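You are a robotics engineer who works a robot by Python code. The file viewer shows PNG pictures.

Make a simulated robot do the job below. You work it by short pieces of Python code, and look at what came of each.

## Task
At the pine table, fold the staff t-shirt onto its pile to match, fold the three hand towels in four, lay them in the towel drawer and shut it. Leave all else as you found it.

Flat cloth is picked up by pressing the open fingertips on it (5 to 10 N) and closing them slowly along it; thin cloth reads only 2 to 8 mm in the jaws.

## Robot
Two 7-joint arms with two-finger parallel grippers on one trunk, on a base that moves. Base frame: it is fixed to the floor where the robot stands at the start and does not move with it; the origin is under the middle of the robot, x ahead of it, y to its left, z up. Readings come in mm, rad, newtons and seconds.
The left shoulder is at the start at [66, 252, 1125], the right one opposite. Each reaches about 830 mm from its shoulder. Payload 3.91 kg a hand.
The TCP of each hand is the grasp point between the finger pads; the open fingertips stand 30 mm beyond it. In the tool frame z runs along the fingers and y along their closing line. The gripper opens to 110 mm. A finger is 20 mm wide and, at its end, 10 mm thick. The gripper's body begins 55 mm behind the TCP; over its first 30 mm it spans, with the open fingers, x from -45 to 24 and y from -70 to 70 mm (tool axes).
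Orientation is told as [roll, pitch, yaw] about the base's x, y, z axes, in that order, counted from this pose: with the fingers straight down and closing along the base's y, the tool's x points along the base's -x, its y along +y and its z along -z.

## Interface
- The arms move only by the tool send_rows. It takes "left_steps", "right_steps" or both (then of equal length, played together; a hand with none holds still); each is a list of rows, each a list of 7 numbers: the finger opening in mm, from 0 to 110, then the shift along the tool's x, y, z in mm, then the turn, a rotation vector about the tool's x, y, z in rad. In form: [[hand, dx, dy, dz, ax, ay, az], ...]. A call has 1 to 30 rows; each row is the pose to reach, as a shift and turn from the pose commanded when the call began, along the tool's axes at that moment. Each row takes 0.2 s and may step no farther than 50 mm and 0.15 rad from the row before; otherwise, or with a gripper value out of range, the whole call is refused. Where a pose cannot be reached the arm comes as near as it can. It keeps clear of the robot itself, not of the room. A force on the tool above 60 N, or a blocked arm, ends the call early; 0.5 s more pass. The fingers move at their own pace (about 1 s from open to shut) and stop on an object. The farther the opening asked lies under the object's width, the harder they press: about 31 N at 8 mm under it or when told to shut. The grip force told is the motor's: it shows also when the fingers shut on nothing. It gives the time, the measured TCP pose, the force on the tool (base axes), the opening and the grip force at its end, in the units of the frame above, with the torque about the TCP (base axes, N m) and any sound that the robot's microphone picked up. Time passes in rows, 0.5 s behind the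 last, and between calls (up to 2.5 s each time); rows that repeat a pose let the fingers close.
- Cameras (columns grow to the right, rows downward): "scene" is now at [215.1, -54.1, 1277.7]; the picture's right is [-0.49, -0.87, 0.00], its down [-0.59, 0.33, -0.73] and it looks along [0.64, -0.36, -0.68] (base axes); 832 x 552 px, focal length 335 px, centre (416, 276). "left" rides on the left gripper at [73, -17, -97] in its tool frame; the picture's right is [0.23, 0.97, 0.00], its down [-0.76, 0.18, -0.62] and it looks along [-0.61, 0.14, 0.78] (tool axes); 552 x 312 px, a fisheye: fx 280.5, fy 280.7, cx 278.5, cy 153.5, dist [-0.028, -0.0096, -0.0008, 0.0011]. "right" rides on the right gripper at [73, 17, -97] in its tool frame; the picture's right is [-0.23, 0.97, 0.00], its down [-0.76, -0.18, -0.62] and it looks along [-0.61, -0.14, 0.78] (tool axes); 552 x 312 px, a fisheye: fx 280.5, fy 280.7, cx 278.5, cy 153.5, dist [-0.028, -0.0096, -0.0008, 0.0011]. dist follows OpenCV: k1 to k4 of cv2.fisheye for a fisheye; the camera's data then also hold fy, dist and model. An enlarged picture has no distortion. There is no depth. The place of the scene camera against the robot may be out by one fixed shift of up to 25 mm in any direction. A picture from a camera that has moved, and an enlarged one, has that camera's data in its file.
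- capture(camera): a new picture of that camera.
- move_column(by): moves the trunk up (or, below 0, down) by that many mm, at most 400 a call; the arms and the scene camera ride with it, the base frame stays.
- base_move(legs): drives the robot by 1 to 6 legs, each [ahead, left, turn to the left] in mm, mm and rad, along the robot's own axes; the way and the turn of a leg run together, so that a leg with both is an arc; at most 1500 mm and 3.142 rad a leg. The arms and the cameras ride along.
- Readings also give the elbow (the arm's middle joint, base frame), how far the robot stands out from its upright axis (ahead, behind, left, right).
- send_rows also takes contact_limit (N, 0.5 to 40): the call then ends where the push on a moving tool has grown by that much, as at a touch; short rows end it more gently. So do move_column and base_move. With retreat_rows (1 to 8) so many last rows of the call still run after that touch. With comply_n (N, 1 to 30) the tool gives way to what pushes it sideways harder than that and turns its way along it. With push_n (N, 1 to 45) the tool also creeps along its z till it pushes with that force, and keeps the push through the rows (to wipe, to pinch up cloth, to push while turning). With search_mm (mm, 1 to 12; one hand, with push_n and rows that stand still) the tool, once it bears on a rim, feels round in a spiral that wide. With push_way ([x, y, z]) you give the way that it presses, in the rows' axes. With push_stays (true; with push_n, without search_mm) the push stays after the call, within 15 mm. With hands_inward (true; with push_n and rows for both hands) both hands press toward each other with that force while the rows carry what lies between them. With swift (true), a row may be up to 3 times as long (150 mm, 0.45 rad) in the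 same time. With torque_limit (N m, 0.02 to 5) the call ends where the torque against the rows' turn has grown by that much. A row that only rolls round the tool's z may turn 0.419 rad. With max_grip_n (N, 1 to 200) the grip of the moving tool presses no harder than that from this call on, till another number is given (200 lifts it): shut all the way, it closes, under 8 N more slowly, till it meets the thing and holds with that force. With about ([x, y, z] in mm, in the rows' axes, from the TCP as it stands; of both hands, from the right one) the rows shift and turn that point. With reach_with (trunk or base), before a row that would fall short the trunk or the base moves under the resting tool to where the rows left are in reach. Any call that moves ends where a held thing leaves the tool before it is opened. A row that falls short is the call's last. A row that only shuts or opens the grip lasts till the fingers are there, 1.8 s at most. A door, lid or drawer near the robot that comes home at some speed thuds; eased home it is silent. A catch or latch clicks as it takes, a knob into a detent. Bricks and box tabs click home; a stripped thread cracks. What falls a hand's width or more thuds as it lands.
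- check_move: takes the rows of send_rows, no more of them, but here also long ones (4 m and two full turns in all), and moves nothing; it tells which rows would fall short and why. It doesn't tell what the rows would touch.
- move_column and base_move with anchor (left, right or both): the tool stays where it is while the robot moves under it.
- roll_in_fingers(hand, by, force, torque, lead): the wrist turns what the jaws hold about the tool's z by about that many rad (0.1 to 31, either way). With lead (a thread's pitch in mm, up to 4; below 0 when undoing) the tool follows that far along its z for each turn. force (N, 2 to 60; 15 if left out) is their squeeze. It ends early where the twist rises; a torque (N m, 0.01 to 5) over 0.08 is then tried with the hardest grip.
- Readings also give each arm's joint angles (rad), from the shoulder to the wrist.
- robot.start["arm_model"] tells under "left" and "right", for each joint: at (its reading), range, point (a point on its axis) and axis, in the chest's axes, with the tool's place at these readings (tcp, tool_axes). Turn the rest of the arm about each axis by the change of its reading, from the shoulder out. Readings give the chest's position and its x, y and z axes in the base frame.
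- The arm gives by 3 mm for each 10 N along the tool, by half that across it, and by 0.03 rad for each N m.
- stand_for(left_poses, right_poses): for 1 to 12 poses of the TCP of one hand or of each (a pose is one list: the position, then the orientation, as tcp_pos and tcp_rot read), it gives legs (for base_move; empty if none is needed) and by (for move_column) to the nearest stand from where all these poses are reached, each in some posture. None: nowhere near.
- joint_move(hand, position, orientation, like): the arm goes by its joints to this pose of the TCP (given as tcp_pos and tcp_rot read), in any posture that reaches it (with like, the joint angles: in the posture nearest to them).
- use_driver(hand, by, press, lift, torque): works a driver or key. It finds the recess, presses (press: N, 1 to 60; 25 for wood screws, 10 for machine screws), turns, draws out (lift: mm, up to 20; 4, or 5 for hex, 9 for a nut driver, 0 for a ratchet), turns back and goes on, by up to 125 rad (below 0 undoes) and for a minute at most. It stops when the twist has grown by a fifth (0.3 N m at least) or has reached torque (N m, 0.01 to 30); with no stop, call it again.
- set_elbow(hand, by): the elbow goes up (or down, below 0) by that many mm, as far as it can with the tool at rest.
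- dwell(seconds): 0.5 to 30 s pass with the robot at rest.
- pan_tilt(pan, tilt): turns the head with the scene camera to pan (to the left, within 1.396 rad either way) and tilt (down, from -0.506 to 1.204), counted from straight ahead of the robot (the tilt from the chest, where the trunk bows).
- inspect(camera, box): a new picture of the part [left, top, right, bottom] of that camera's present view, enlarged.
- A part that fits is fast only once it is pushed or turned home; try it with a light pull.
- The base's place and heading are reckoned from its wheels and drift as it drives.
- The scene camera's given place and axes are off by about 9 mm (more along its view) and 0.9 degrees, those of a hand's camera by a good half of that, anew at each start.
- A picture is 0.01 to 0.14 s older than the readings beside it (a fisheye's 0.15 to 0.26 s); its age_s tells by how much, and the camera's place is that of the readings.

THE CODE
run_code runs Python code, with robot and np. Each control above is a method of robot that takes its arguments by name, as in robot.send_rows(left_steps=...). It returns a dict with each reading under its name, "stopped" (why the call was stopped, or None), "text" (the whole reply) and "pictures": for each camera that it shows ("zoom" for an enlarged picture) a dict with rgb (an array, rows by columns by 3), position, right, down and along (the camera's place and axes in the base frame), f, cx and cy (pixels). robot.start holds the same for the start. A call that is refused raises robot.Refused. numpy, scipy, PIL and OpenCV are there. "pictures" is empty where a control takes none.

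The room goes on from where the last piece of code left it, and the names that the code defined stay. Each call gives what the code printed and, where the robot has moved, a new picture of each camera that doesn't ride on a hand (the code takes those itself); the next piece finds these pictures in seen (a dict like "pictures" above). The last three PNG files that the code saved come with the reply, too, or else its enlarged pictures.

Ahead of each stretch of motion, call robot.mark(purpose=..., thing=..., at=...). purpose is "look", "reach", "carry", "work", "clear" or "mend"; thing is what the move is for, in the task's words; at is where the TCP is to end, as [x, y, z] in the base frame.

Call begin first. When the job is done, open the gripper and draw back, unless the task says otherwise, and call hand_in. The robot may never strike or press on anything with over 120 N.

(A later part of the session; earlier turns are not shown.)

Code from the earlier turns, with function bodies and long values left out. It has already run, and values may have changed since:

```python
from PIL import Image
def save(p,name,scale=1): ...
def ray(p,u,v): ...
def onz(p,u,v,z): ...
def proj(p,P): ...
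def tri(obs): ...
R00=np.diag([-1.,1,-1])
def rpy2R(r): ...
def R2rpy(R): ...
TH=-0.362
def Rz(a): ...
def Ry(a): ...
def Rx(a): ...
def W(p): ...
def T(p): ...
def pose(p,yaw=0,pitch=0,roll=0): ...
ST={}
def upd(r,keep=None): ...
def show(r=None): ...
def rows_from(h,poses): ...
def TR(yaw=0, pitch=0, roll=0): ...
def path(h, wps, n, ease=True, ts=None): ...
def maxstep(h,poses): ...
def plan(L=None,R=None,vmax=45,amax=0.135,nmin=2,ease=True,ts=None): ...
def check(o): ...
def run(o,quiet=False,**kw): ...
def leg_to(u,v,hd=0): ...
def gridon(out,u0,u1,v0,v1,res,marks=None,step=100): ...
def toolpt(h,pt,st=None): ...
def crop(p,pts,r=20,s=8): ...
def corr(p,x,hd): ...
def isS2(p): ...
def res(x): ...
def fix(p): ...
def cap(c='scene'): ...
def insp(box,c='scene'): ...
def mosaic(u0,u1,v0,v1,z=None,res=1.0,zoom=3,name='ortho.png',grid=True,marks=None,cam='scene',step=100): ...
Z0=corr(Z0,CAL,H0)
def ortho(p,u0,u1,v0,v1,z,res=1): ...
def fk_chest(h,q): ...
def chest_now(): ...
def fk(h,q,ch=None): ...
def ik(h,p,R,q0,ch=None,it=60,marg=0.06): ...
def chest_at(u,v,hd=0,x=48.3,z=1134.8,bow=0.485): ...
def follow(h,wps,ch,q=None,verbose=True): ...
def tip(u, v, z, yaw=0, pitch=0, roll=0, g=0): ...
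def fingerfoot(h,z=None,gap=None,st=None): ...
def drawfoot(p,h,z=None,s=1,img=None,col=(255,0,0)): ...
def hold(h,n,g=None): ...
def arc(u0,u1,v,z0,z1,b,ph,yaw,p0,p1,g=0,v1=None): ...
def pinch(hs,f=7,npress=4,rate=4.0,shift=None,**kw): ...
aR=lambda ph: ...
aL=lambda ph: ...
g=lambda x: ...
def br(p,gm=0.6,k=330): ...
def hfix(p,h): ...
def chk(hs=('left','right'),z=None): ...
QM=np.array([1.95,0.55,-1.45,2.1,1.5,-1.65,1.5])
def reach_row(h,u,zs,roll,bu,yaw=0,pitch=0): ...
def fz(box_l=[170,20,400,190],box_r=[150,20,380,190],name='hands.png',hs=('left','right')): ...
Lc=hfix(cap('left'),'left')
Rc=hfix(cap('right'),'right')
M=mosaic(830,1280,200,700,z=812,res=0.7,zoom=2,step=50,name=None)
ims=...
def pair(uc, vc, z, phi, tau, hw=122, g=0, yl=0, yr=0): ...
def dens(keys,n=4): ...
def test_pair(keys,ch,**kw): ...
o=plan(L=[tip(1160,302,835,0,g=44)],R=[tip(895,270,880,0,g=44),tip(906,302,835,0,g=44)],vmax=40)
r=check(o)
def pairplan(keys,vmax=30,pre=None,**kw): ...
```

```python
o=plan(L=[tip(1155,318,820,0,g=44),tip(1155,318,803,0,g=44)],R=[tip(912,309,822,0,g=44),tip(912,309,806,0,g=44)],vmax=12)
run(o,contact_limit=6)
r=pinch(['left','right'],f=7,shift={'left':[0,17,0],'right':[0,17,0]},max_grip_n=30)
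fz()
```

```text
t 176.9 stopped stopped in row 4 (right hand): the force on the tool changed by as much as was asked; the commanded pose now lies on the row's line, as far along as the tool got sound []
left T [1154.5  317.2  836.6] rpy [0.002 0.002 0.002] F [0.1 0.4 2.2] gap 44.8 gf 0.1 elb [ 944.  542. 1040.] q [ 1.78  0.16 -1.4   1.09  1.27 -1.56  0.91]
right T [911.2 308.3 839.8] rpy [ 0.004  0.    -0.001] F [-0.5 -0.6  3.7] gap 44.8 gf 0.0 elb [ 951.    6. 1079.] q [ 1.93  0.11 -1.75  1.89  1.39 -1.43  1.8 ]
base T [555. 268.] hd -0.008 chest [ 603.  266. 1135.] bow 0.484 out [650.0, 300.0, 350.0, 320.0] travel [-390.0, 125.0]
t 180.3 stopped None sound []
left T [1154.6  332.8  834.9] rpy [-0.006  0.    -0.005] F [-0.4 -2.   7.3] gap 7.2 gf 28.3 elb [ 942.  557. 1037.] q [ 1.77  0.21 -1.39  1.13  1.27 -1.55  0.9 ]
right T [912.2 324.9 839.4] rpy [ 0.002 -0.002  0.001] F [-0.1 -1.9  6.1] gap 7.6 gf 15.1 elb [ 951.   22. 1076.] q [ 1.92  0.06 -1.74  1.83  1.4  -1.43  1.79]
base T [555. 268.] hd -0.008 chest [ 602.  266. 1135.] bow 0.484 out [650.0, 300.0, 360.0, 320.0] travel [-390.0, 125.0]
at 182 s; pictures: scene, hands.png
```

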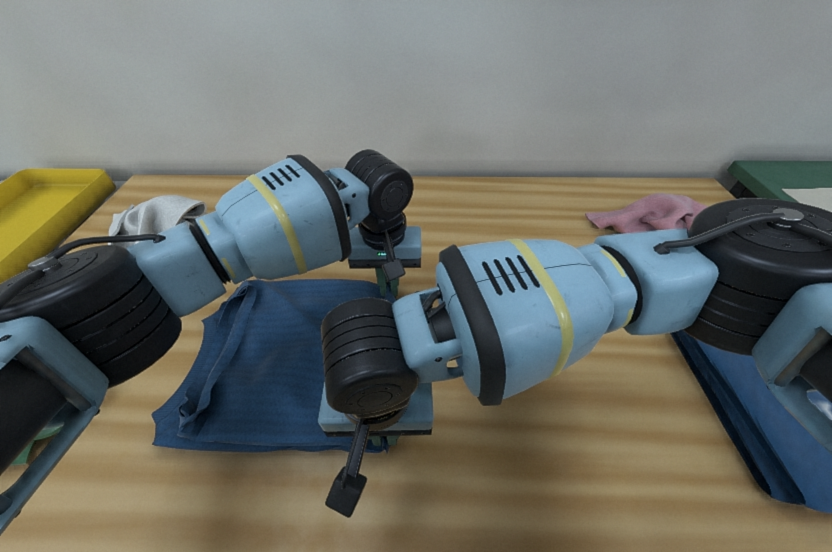

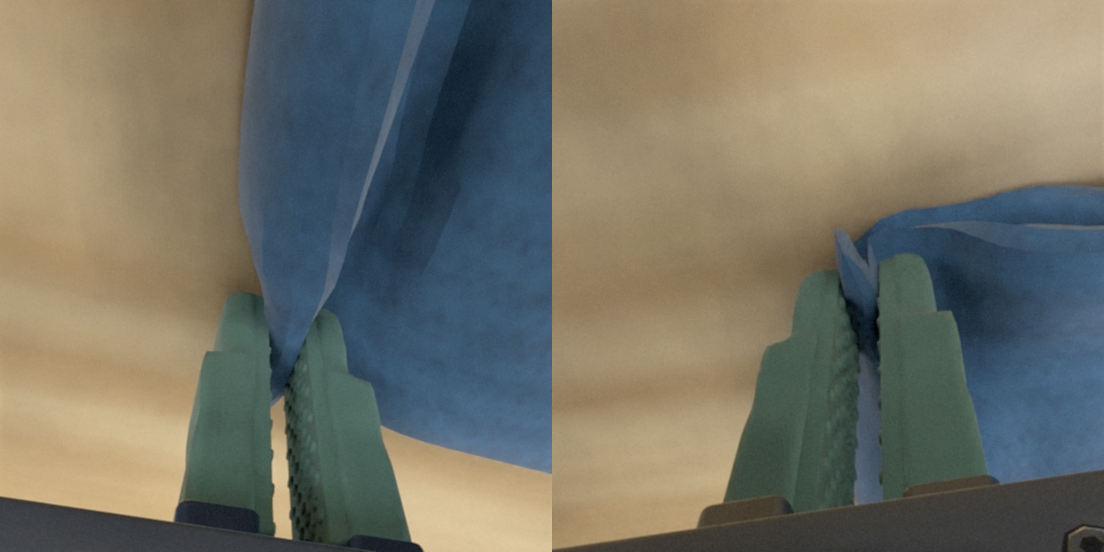

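```python
keys=[(1033.5,332,840,0.02,0),(1034,340,950,0.03,0),(1040,340,1075,0.2,0.1),(1075,310,1175,0.9,0.5),(1130,265,1215,1.571,0.85)]
o=pairplan(keys,vmax=26,hw=122)
r=check(o)
if 'every row' in r['text']:
    robot.mark(purpose='carry',thing='staff t-shirt',at=list(W([850,-150,880])))
    run(o)
    save(np.hstack([br(cap('left'),0.75,290),br(cap('right'),0.75,290)]),'hands.png',1.5)
```

```text
39 rows: every row is in reach
t 191.2 stopped None sound []
left T [1107.6  385.9 1231.2] rpy [-0.848 -0.003  1.575] F [ 0.2 -0.3 -0.3] gap 6.8 gf 26.6 elb [ 905.  660. 1231.] q [ 2.39  0.53 -1.24  1.84  1.15 -1.74  2.78]
right T [1107.7  143.9 1232.1] rpy [-0.848  0.002  1.568] F [-0.6  0.2 -0.2] gap 6.8 gf 12.7 elb [ 869. -139. 1286.] q [ 2.63  0.56 -1.54  1.84  1.32 -1.52 -0.3 ]
base T [555. 268.] hd -0.008 chest [ 604.  266. 1134.] bow 0.486 out [580.0, 300.0, 460.0, 460.0] travel [-390.0, 125.0]
at 192 s; pictures: scene, hands.png
```

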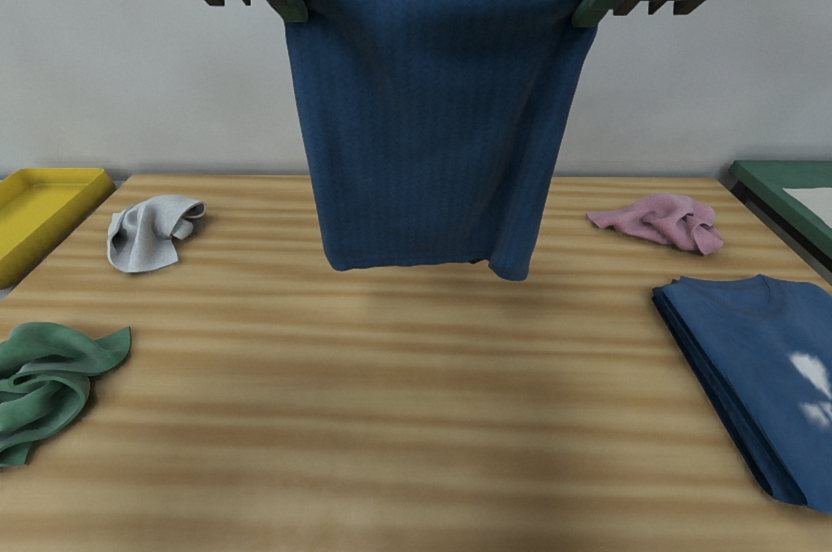

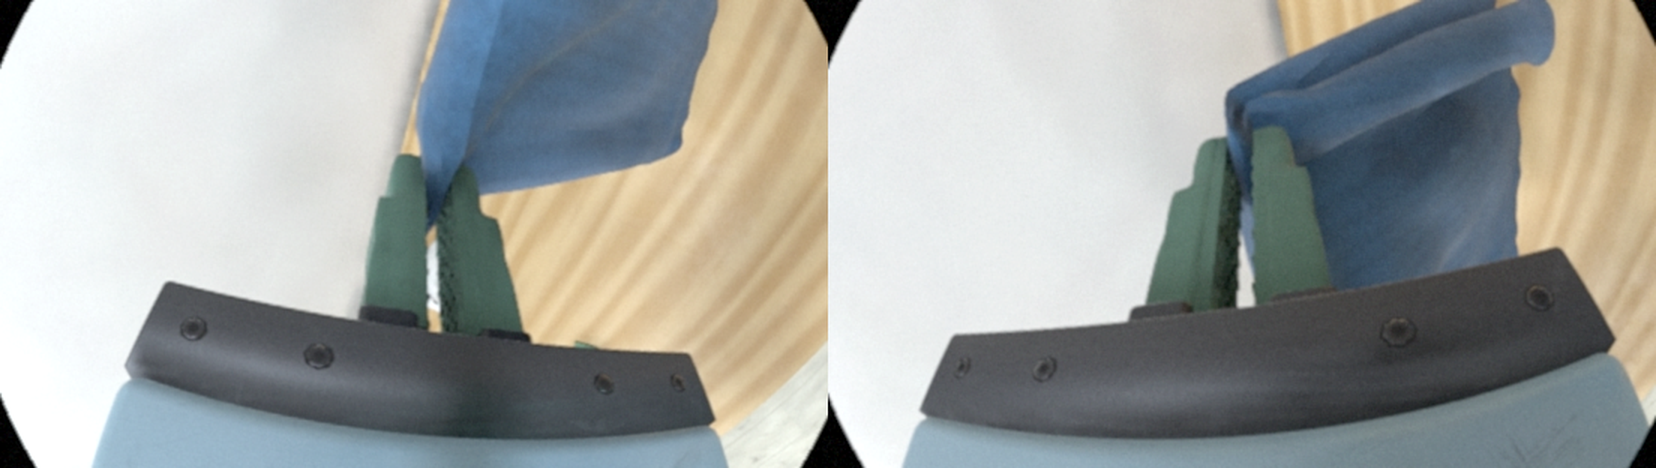

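```python
p=insp([270,0,620,300]);save(br(p),'a.png')
S=cap();Lc=hfix(cap('left'),'left');Rc=hfix(cap('right'),'right')
def onu(p,x,y,u):
    d=Rz(-TH)@ray(p,x,y);o=T(p['position']);return o+d*(u-o[0])/d[0]
for x,y in((335,270),(420,266),(488,263),(510,280),(527,278),(287,25),(596,28)): print(onu(S,x,y,1130).round())
print(T(tri([(S,335,270),(Lc,681/1.5,152/1.5)])[0]).round(),T(tri([(S,527,278),(Rc,(1550-828)/1.5,8/1.5)])[0]).round(),T(tri([(S,503,279),(Rc,(1548-828)/1.5,55/1.5)])[0]).round())
q=insp([250,0,552,170],'right');save(br(q),'b.png')
```

```text
[1130.  408.  900.]
[1130.  278.  909.]
[1130.  176.  915.]
[1130.  134.  876.]
[1130.  108.  881.]
[1130.  396. 1206.]
[1130.  131. 1205.]
[1097.  394.  935.] [1083.  132.  933.] [1081.  169.  937.]
at 195 s; pictures: a.png, b.png
```

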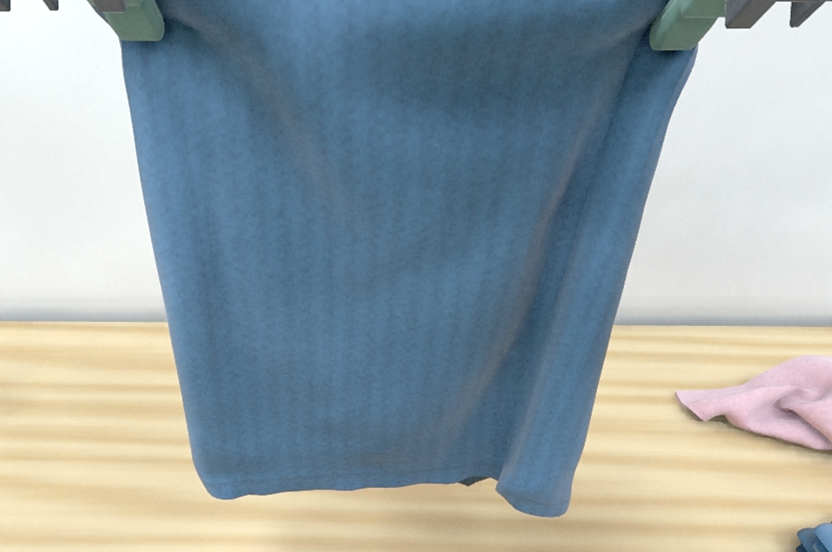

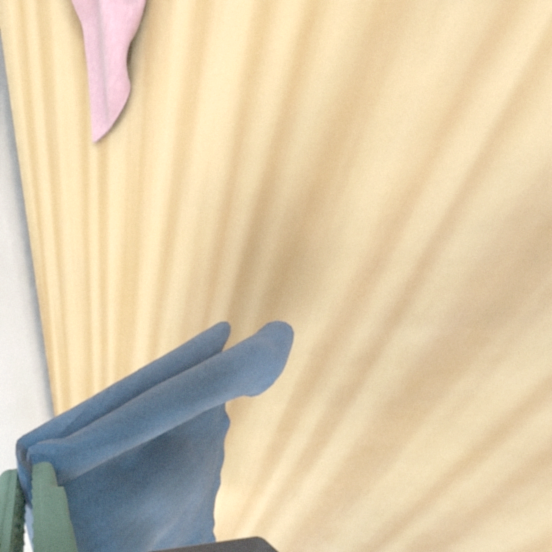

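```python
def test_pair(keys,ch,q=None,**kw):
    ws=[pair(*k,**kw) for k in [keys[0]]+dens(keys,3)]
    return follow('left',[w[0] for w in ws],ch,None,False),follow('right',[w[1] for w in ws],ch,None,False)
kk=[(1010,-272,1215,1.571,0.85),(1200,-272,1190,1.571,0.85),(1010,-272,1010,1.571,0.7),(860,-272,860,1.571,0.55)]
for bu in(400,425,450):
  for bv in(-272,-300): print(bu,bv,test_pair(kk,chest_at(bu,bv)))
r=upd(robot.base_move(legs=[leg_to(425,-275)]));show(r)
M=mosaic(760,1300,-520,-40,z=837,res=0.6,zoom=2,step=50)
```

```text
400 -272 ([0, 0, 0, 0, 0, 0, 0, 0, 0, 0], [0, 0, 0, 0, 0, 0, 0, 0, 0, 0])
400 -300 ([0, 0, 0, 0, 0, 0, 0, 0, 0, 0], [0, 0, 0, 0, 0, 0, 0, 0, 0, 0])
425 -272 ([0, 0, 0, 0, 0, 0, 0, 0, 0, 0], [0, 0, 0, 0, 0, 0, 0, 0, 0, 0])
425 -300 ([0, 0, 0, 0, 0, 0, 0, 0, 0, 0], [0, 0, 0, 0, 0, 0, 0, 0, 0, 0])
450 -272 ([0, 0, 0, 0, 0, 0, 0, 0, 0, 5], [0, 0, 0, 0, 0, 0, 0, 0, 0, 0])
450 -300 ([0, 0, 0, 0, 0, 0, 0, 0, 0, 10], [0, 0, 0, 0, 0, 0, 0, 0, 0, 0])
t 200.5 stopped None sound []
left T [ 981.4 -159.2 1231.5] rpy [-0.848 -0.003  1.574] F [ 0.4 -0.4 -0.5] gap 6.8 gf 27.1 elb [ 779.  115. 1231.] q [ 2.39  0.53 -1.24  1.84  1.15 -1.74  2.78]
right T [ 981.1 -401.6 1231.7] rpy [-0.848  0.002  1.566] F [-0.5 -0.1  0.2] gap 6.8 gf 12.8 elb [ 742. -685. 1286.] q [ 2.63  0.56 -1.54  1.84  1.31 -1.52 -0.3 ]
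base T [ 430. -282.] hd 0.0 chest [ 477. -278. 1134.] bow 0.486 out [580.0, 300.0, 460.0, 460.0] travel [-388.0, 126.0]
at 202 s; pictures: scene, ortho.png
```

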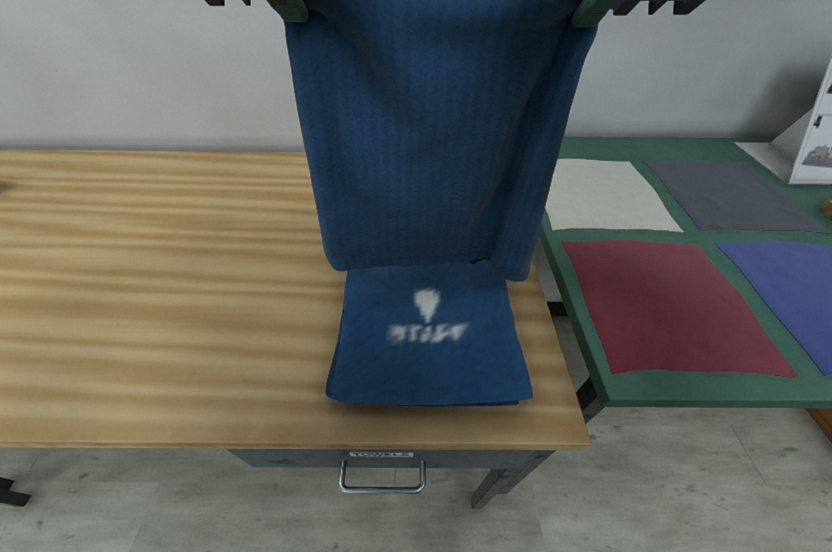

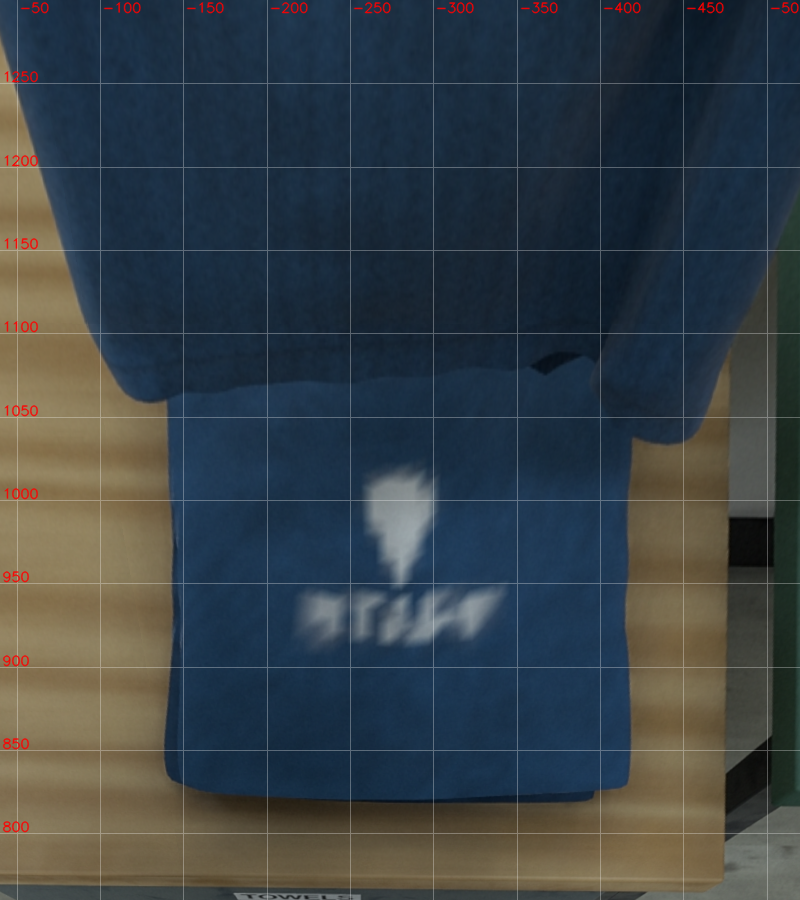

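```python
V=-277
keys=[(1120,V,1210,1.571,0.88),(1222,V,1188,1.571,0.92)]
o=pairplan(keys,vmax=22,hw=122.5)
r=check(o)
if 'every row' in r['text']:
    run(o)
    keys=[(1180,V,1140,1.571,0.9),(1100,V,1075,1.571,0.82),(1000,V,988,1.571,0.72),(910,V,905,1.571,0.62),(868,V,866,1.571,0.58)]
    o=pairplan(keys,vmax=24,hw=122.5)
    r=check(o)
    if 'every row' in r['text']:
        run(o)
        M=mosaic(760,1300,-520,-40,z=850,res=0.6,zoom=2,step=50)
        save(np.hstack([br(cap('left'),0.75,290),br(cap('right'),0.75,290)]),'hands.png',1.5)
```

```text
13 rows: every row is in reach
t 204.8 stopped None sound []
left T [1198.1 -155.1 1206.1] rpy [-0.918 -0.003  1.568] F [ 0.3 -0.4 -0.4] gap 6.8 gf 26.9 elb [ 816.   16. 1209.] q [ 2.28  0.22 -1.32  0.93  0.97 -1.24  2.3 ]
right T [1197.5 -399.5 1205.9] rpy [-0.921 -0.004  1.568] F [-0.3 -0.2  0. ] gap 6.8 gf 12.9 elb [ 805. -573. 1237.] q [ 2.39  0.21 -1.57  0.91  1.17 -1.13 -0.78]
base T [ 430. -282.] hd 0.0 chest [ 476. -278. 1136.] bow 0.483 out [800.0, 290.0, 370.0, 360.0] travel [-388.0, 126.0]
26 rows: every row is in reach
t 211.1 stopped None sound []
left T [ 851.  -154.3  891.3] rpy [-0.585 -0.002  1.568] F [ 0.9 -0.5  0.5] gap 6.8 gf 26.9 elb [736. 143. 965.] q [ 1.44  0.62 -1.24  2.39  0.57 -1.86  3.01]
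right T [ 851.5 -398.9  890.8] rpy [-0.583 -0.002  1.57 ] F [-0.1  0.4  0.4] gap 6.4 gf 12.7 elb [ 783. -696. 1126.] q [ 2.1   0.6  -1.9   2.38  0.8  -1.49  0.31]
base T [ 430. -282.] hd 0.0 chest [ 477. -278. 1134.] bow 0.486 out [450.0, 300.0, 490.0, 490.0] travel [-388.0, 126.0]
at 211 s; pictures: scene, ortho.png, hands.png
```

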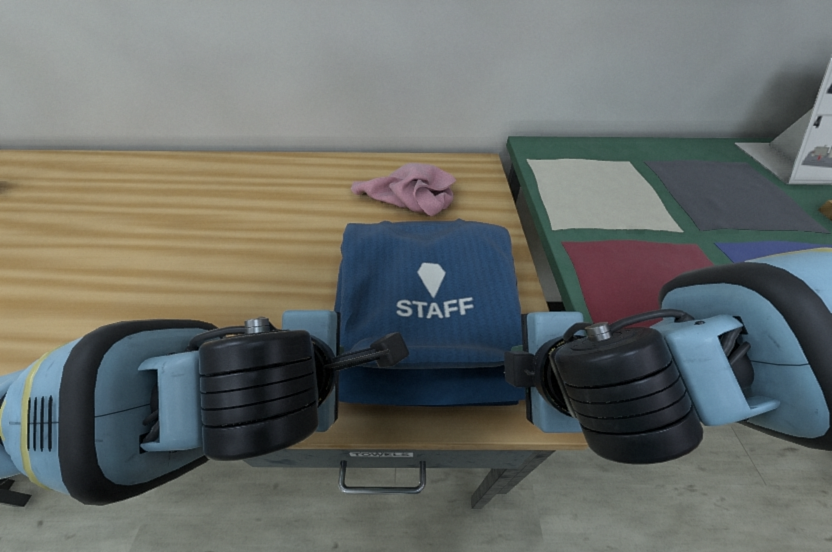

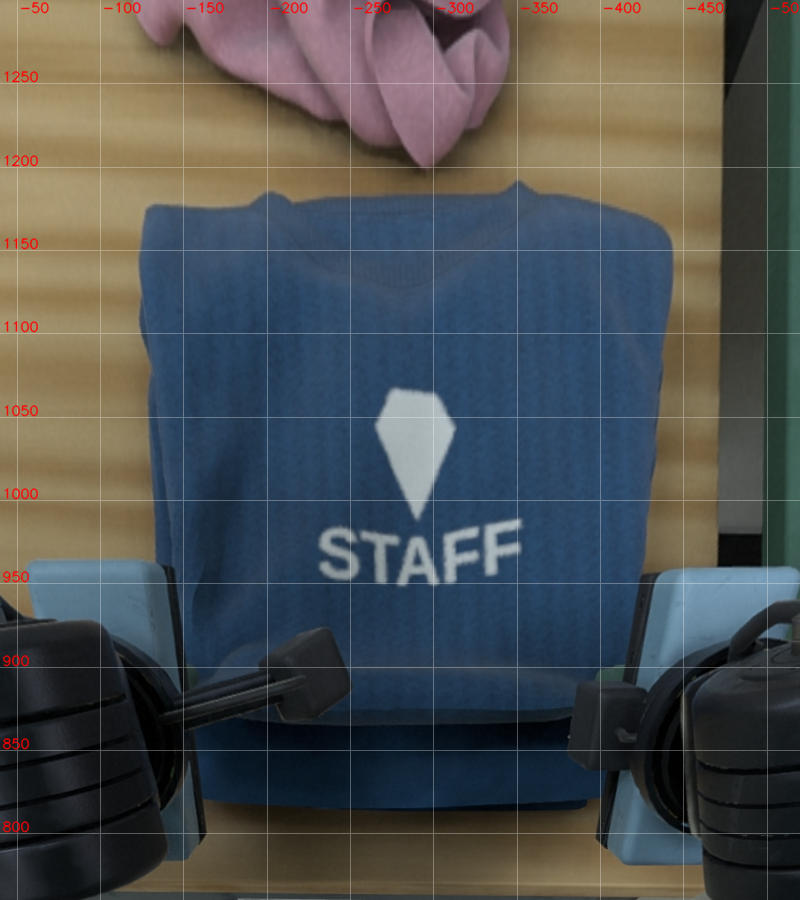

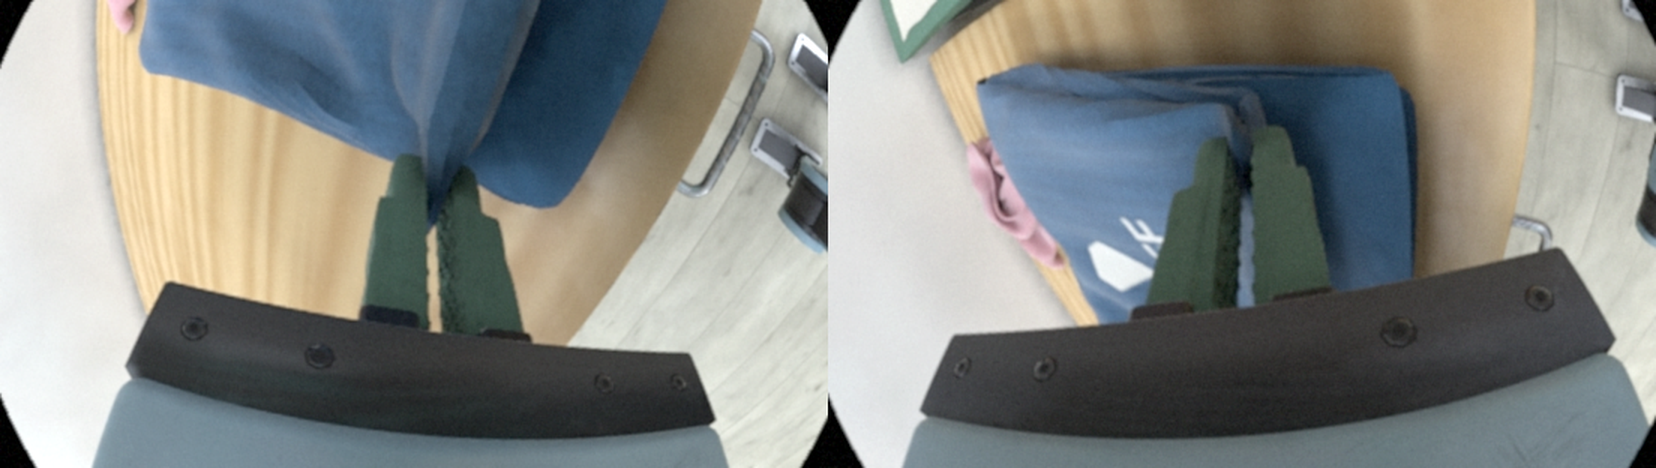

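```python
keys=[(852,V+1,860,1.571,0.53),(840,V+2,855,1.571,0.48)]
o=pairplan(keys,vmax=10,hw=123)
r=check(o)
if 'every row' in r['text']:
    run(o)
    M=mosaic(760,1300,-520,-40,z=850,res=0.6,zoom=2,step=50)
    save(np.hstack([br(cap('left'),0.75,290),br(cap('right'),0.75,290)]),'hands.png',1.5)
```

```text
4 rows: every row is in reach
t 212.7 stopped None sound []
left T [ 826.1 -151.6  882. ] rpy [-0.485  0.     1.57 ] F [ 1.7 -1.   1.7] gap 7.2 gf 27.7 elb [728. 141. 952.] q [ 1.38  0.61 -1.19  2.42  0.64 -1.92  3.02]
right T [ 826.6 -397.3  882.1] rpy [-0.484  0.     1.57 ] F [0.2 0.2 1. ] gap 6.8 gf 12.2 elb [ 785. -694. 1121.] q [ 2.08  0.59 -1.88  2.4   0.89 -1.5   0.32]
base T [ 430. -282.] hd 0.0 chest [ 477. -278. 1134.] bow 0.486 out [420.0, 300.0, 490.0, 480.0] travel [-388.0, 126.0]
at 217 s; pictures: scene, ortho.png, hands.png
```

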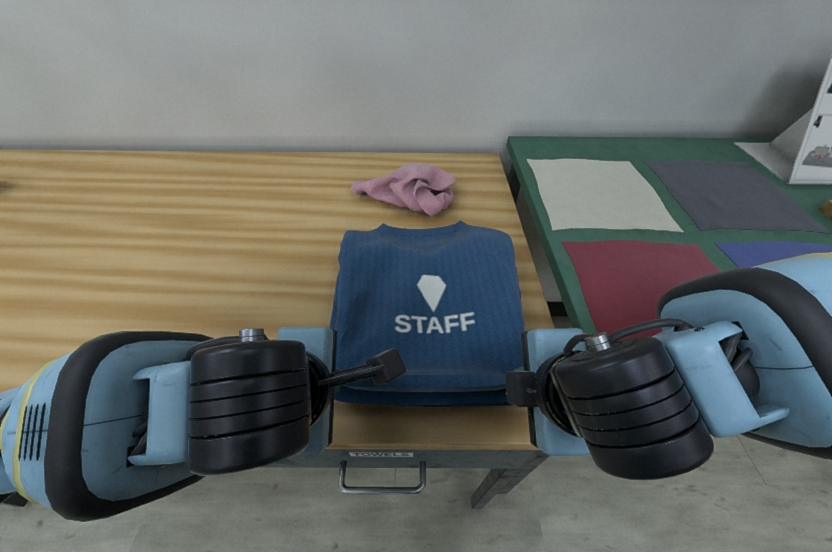

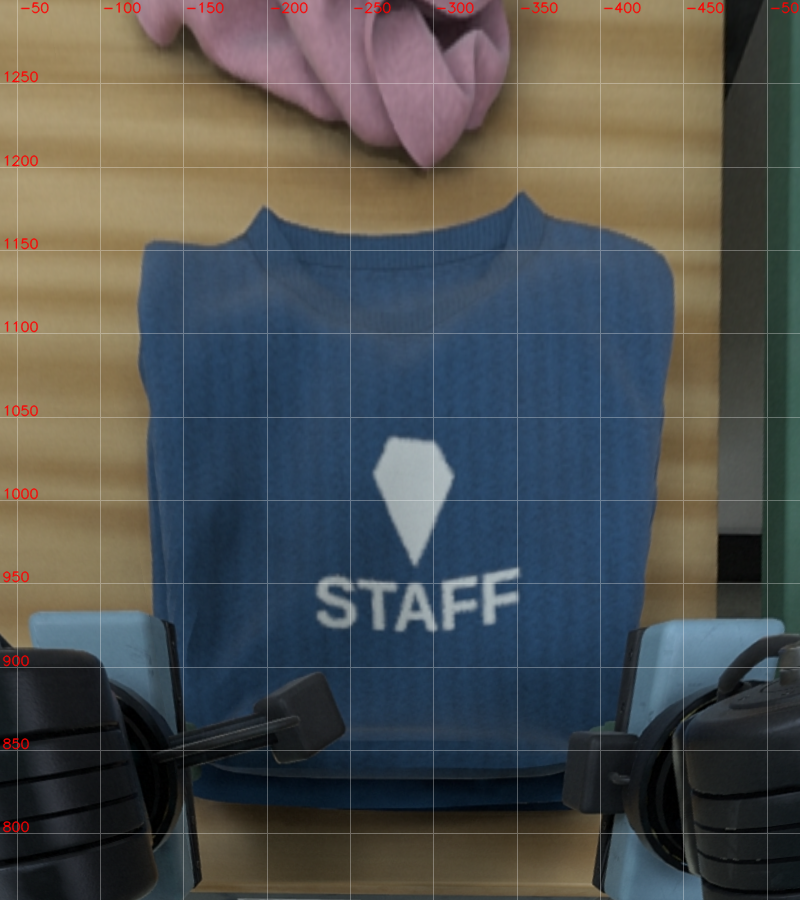

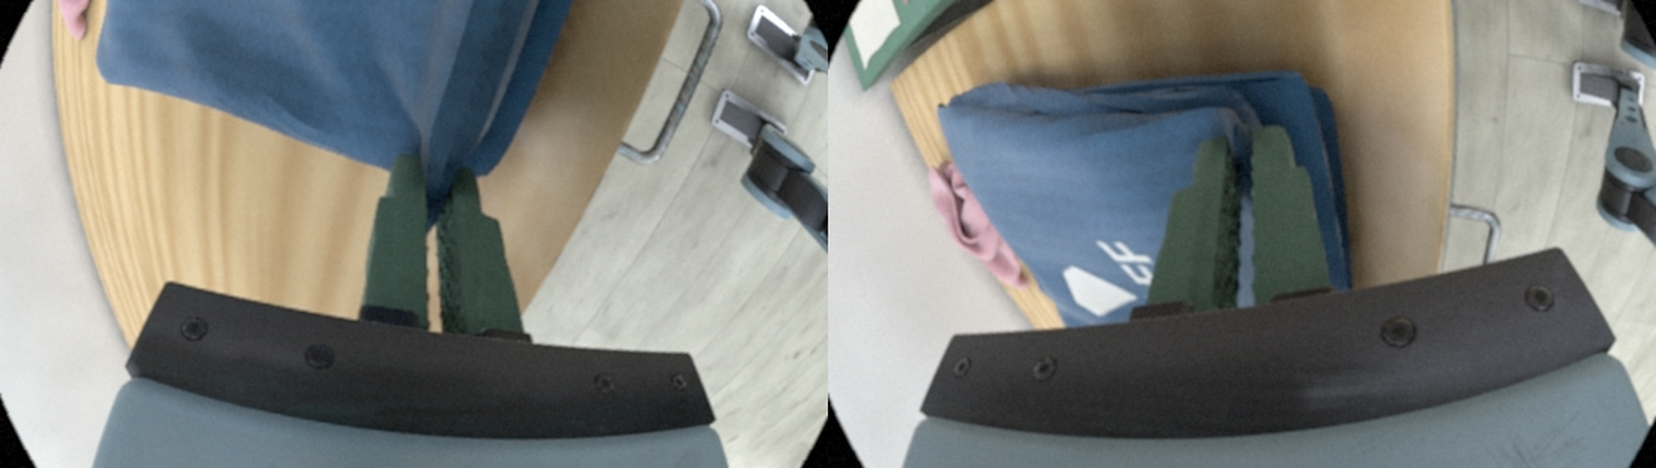

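```python
w=pair(838,V+2,860,1.571,0.45,hw=123)
o={'left':[(w[0][0],w[0][1],g) for g in(20,40,42)],'right':[(w[1][0],w[1][1],g) for g in(20,40,42)]}
robot.mark(purpose='clear',thing='staff t-shirt',at=list(W([850,-30,1000])))
run(o,quiet=True,max_grip_n=200)
o=plan(L=[tip(828,-150,905,1.5,-0.35,g=42),tip(840,-110,960,1.0,-0.15,g=42),tip(860,10,980,0.3,0,g=60)],R=[tip(828,-400,905,1.5,-0.35,g=42),tip(830,-440,960,1.0,-0.15,g=42),tip(820,-560,980,0.3,0,g=60)],vmax=40)
r=check(o)
if 'every row' in r['text']:
    run(o)
    M=mosaic(760,1300,-520,-40,z=855,res=0.6,zoom=2,step=50)
    save(np.hstack([br(cap('left'),0.75,290),br(cap('right'),0.75,290)]),'hands.png',1.5)
```

```text
14 rows: every row is in reach
t 221.8 stopped None sound []
left T [ 860.1   10.2 1010.2] rpy [0.002 0.002 0.299] F [0.  0.  0.3] gap 60.0 gf 0.1 elb [ 684.  249. 1117.] q [ 1.96  1.06 -1.21  2.09  1.67 -1.84  1.34]
right T [ 819.1 -560.1 1009.8] rpy [ 0.002 -0.004  0.297] F [-0.5  0.2  0.1] gap 58.8 gf 0.1 elb [ 656. -820. 1163.] q [ 2.29  1.13 -1.58  2.23  1.77 -1.67  0.81]
base T [ 430. -282.] hd 0.0 chest [ 477. -278. 1134.] bow 0.486 out [480.0, 300.0, 600.0, 600.0] travel [-388.0, 126.0]
at 222 s; pictures: scene, ortho.png, hands.png
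```

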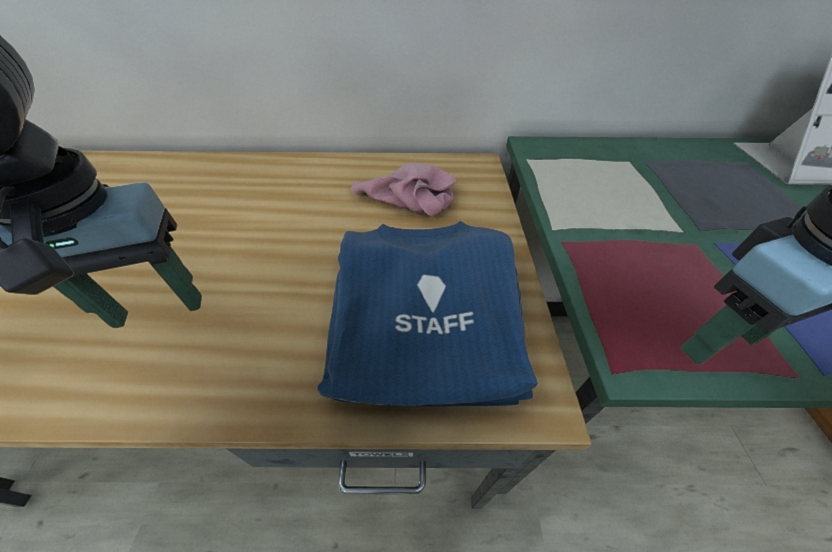

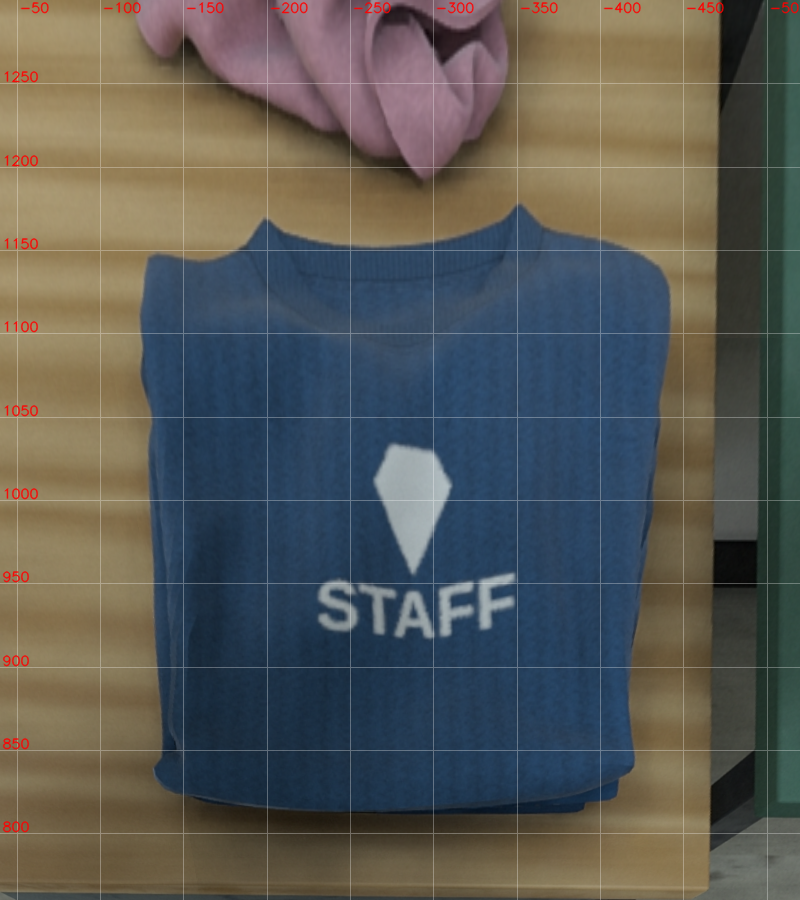

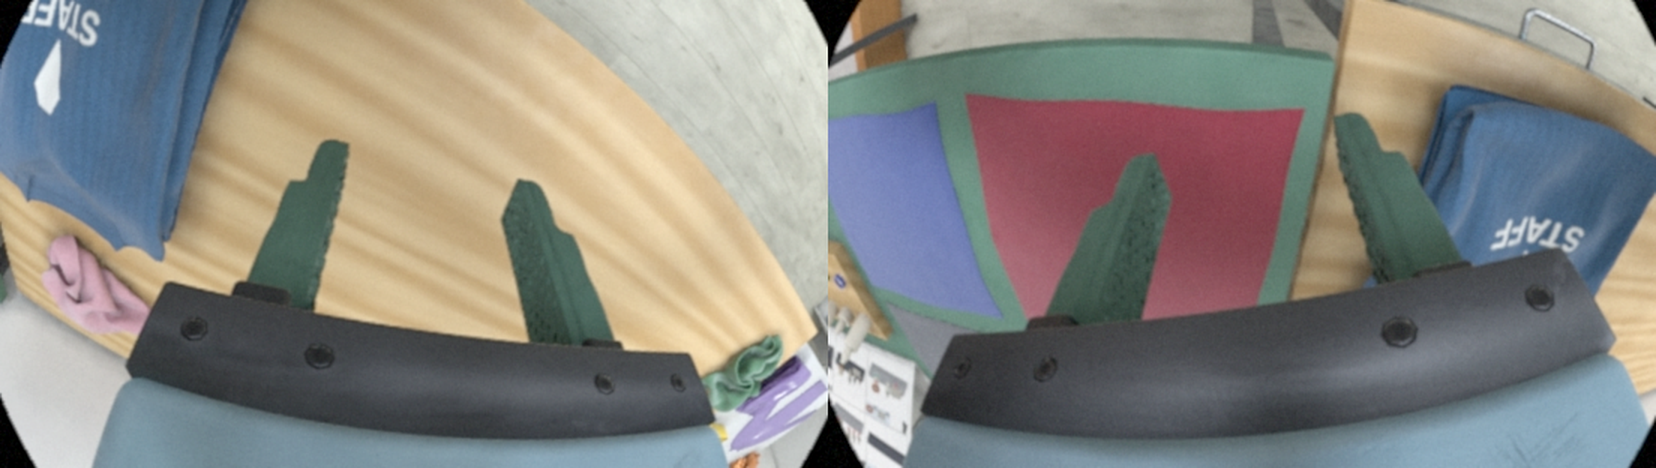

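```python
S=cap();Lc=hfix(cap('left'),'left');Rc=hfix(cap('right'),'right')
zs=insp([300,200,570,420]);zl=hfix(cap('left'),'left')
print(T(tri([(S,346,231),(Lc,162/1.5,260/1.5)])[0]).round(),T(tri([(S,383,224),(Lc,113/1.5,250/1.5)])[0]).round(),T(tri([(S,460,222),(Lc,28/1.5,203/1.5)])[0]).round())
print('logo tip',T(tri([(S,433,313),(Lc,63/1.5,40/1.5)])[0]).round())
a=insp([0,0,200,200],'left');b=insp([360,20,552,212],'right')
save(br(zs),'a.png');save(np.hstack([br(a),br(b)]),'b.png')
```

```text
[1139. -130.  849.] [1173. -198.  840.] [1192. -355.  830.]
logo tip [ 958. -287.  839.]
at 222 s; pictures: a.png, b.png
```

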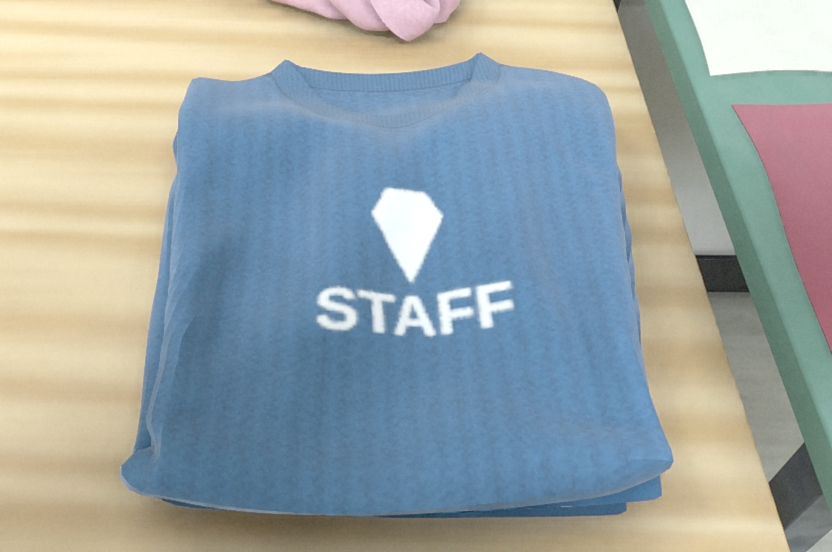

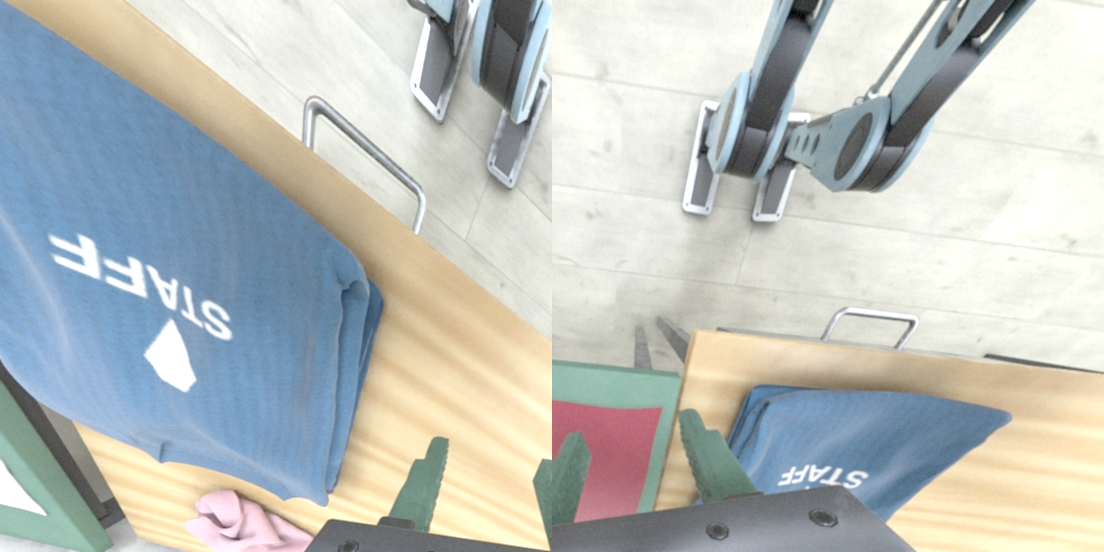

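```python
PK1=insp([340,145,470,232]);save(br(PK1,0.8,290),'a.png',1.5)
PKL=hfix(insp([0,130,130,260],'left'),'left');save(br(PKL,0.8,290),'b.png',1.2)
save(np.array(Image.open('pics/002_zoom.png').convert('RGB'))[40:170,150:380],'c.png',4)
```

```text
at 222 s; pictures: a.png, b.png, c.png
```

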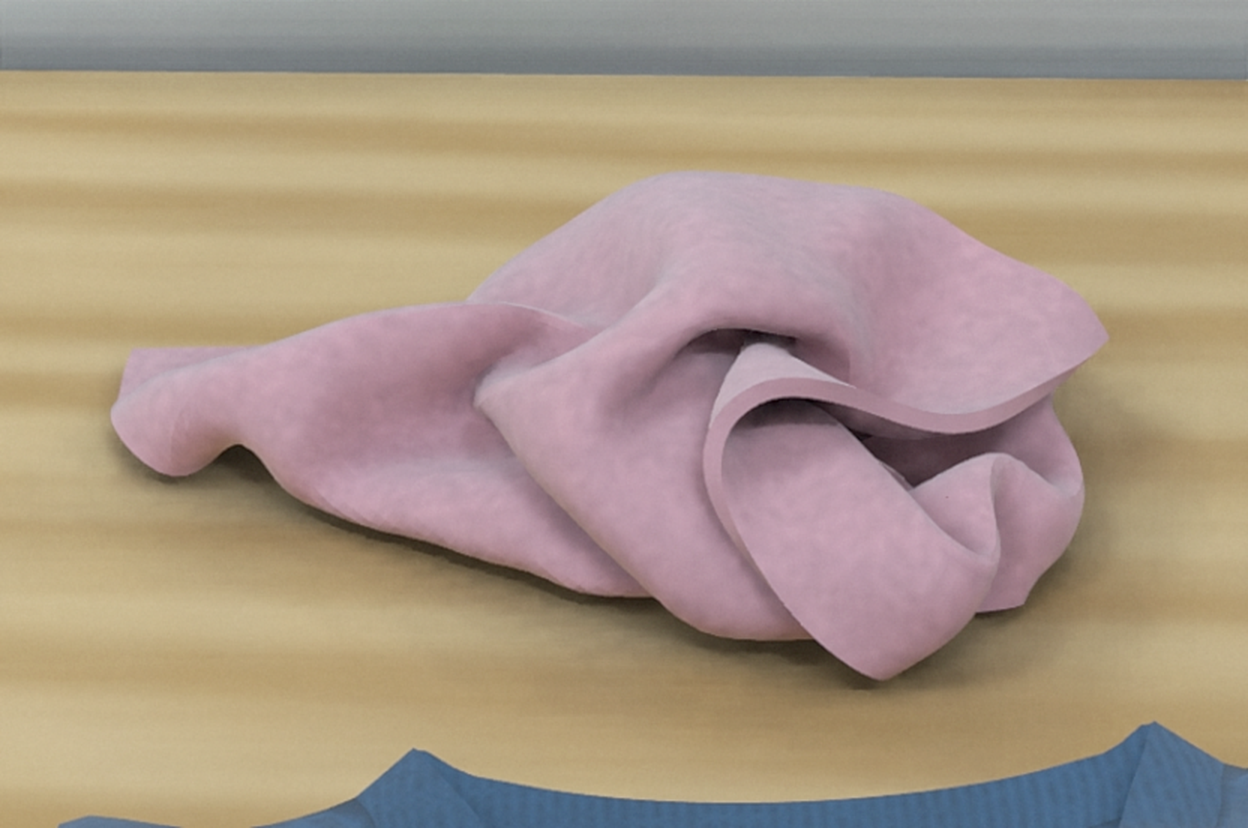

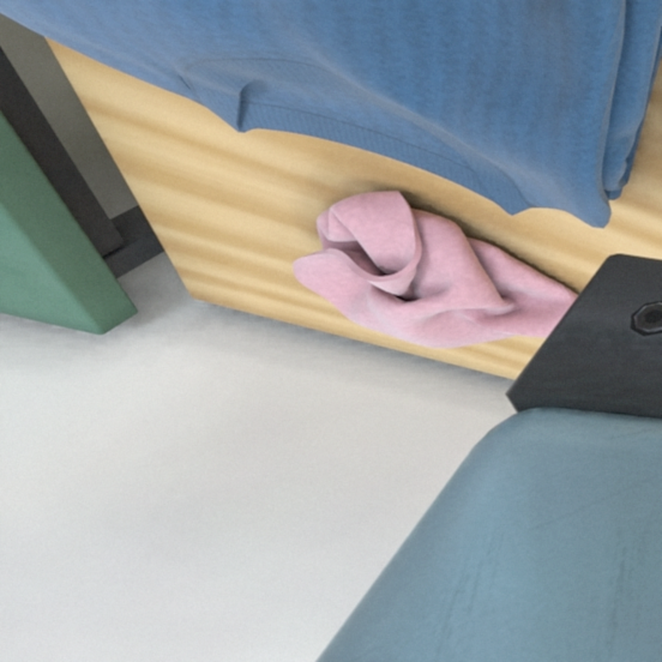

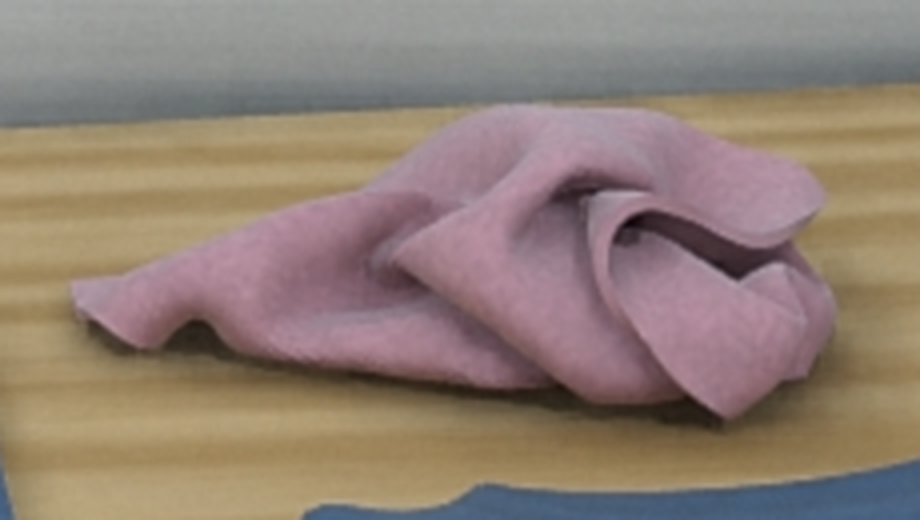

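```python
X,e=tri([(PK1,880/1.5,680/1.5),(PKL,402/1.2,191/1.2)]);print(T(X).round(),e)
X,e=tri([(PK1,880/1.5,680/1.5),(Z0,150+728/4,40+420/4)]);print(T(X).round(),e)
for z in(803,815,830): print(T(onz(PK1,880/1.5,680/1.5,z)).round())
print(T(tri([(PK1,1108/1.5,340/1.5),(PKL,294/1.2,268/1.2)])[0]).round(),T(tri([(PK1,998/1.5,545/1.5),(PKL,330/1.2,210/1.2)])[0]).round(),T(tri([(PK1,712/1.5,440/1.5),(PKL,420/1.2,262/1.2)])[0]).round())
def pz(w): return [float(x) for x in w[0]]+[float(x) for x in R2rpy(w[1])]
for u in(1260,1330,1400):
    r=robot.stand_for(right_poses=[pz(tip(u,-295,806))]);print(u,r['text'].replace('\n',' '))
```

```text
[1256. -302.  793.] [np.float64(10.087840419029925), np.float64(10.08784041903025)]
[1273. -297.  797.] [np.float64(6.081742647564435), np.float64(6.081742647564577)]
[1259. -300.  803.]
[1243. -299.  815.]
[1224. -298.  830.]
[1358. -363.  823.] [1269. -329.  821.] [1286. -263.  835.]
1260 legs: [[300.0, 150.0, 0.0]] by: 0.0
1330 legs: [[225.0, 150.0, 0.0], [0.0, 0.0, 0.524]] by: 0.0
1400 legs: [[225.0, 150.0, 0.0], [0.0, 0.0, 0.524]] by: 0.0
at 222 s; pictures: scene
```

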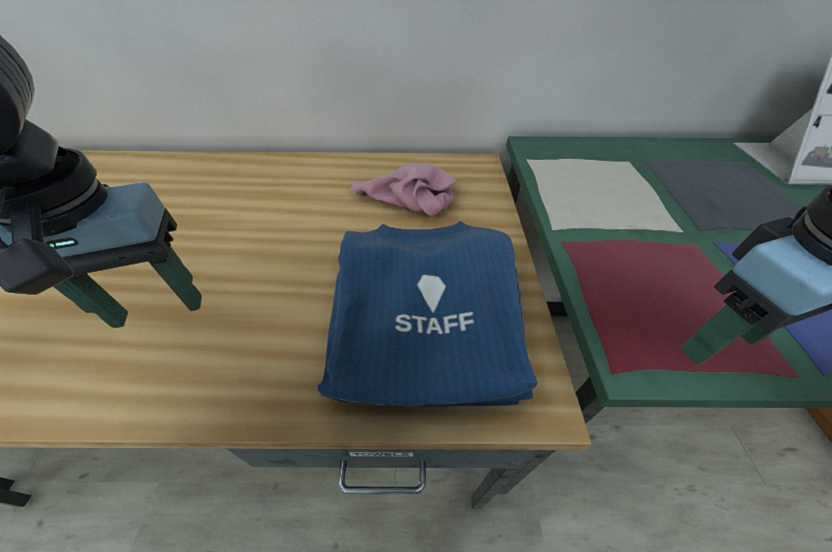

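```python
robot.mark(purpose='reach',thing='pink hand towel',at=list(W([1270,-298,850])))
r=upd(robot.base_move(legs=[leg_to(625,-50)]));show(r)
o=plan(R=[tip(1180,-305,945,0.1,-0.1,g=64),tip(1262,-297,870,0,-0.15,g=64)],vmax=40)
r=check(o)
if 'every row' in r['text'] and not ST['stopped']:
    run(o);chk(('right',),z=808)
    PK2=cap();PKR=hfix(cap('right'),'right');save(br(PKR,0.8,290),'b.png',2)
```

```text
t 224.5 stopped None sound []
left T [1048.2  234.2 1010.8] rpy [0.004 0.    0.303] F [ 0.1 -0.3  0.6] gap 60.0 gf 0.0 elb [ 873.  474. 1117.] q [ 1.96  1.06 -1.21  2.09  1.67 -1.84  1.34]
right T [1008.7 -336.  1010.1] rpy [ 0.    -0.003  0.301] F [-0.2 -0.2  0. ] gap 58.8 gf 0.0 elb [ 846. -595. 1164.] q [ 2.29  1.13 -1.58  2.23  1.77 -1.67  0.81]
base T [618. -56.] hd -0.003 chest [ 666.  -55. 1134.] bow 0.485 out [480.0, 300.0, 600.0, 600.0] travel [-389.0, 126.0]
9 rows: every row is in reach
t 226.8 stopped None sound []
left T [1049.4  235.4 1010.7] rpy [0.004 0.    0.303] F [ 0.  -0.1  0.7] gap 60.0 gf 0.1 elb [ 874.  474. 1117.] q [ 1.96  1.06 -1.21  2.09  1.67 -1.84  1.34]
right T [1258.8 -296.   899.6] rpy [-0.002 -0.15   0.004] F [-0.5 -0.1  0.2] gap 64.8 gf 0.0 elb [ 976. -468. 1119.] q [ 2.05  0.59 -1.67  1.29  1.49 -1.35  0.7 ]
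base T [619. -55.] hd -0.003 chest [ 666.  -54. 1134.] bow 0.485 out [680.0, 300.0, 600.0, 480.0] travel [-389.0, 126.0]
at 227 s; pictures: scene, chk.png, b.png
```

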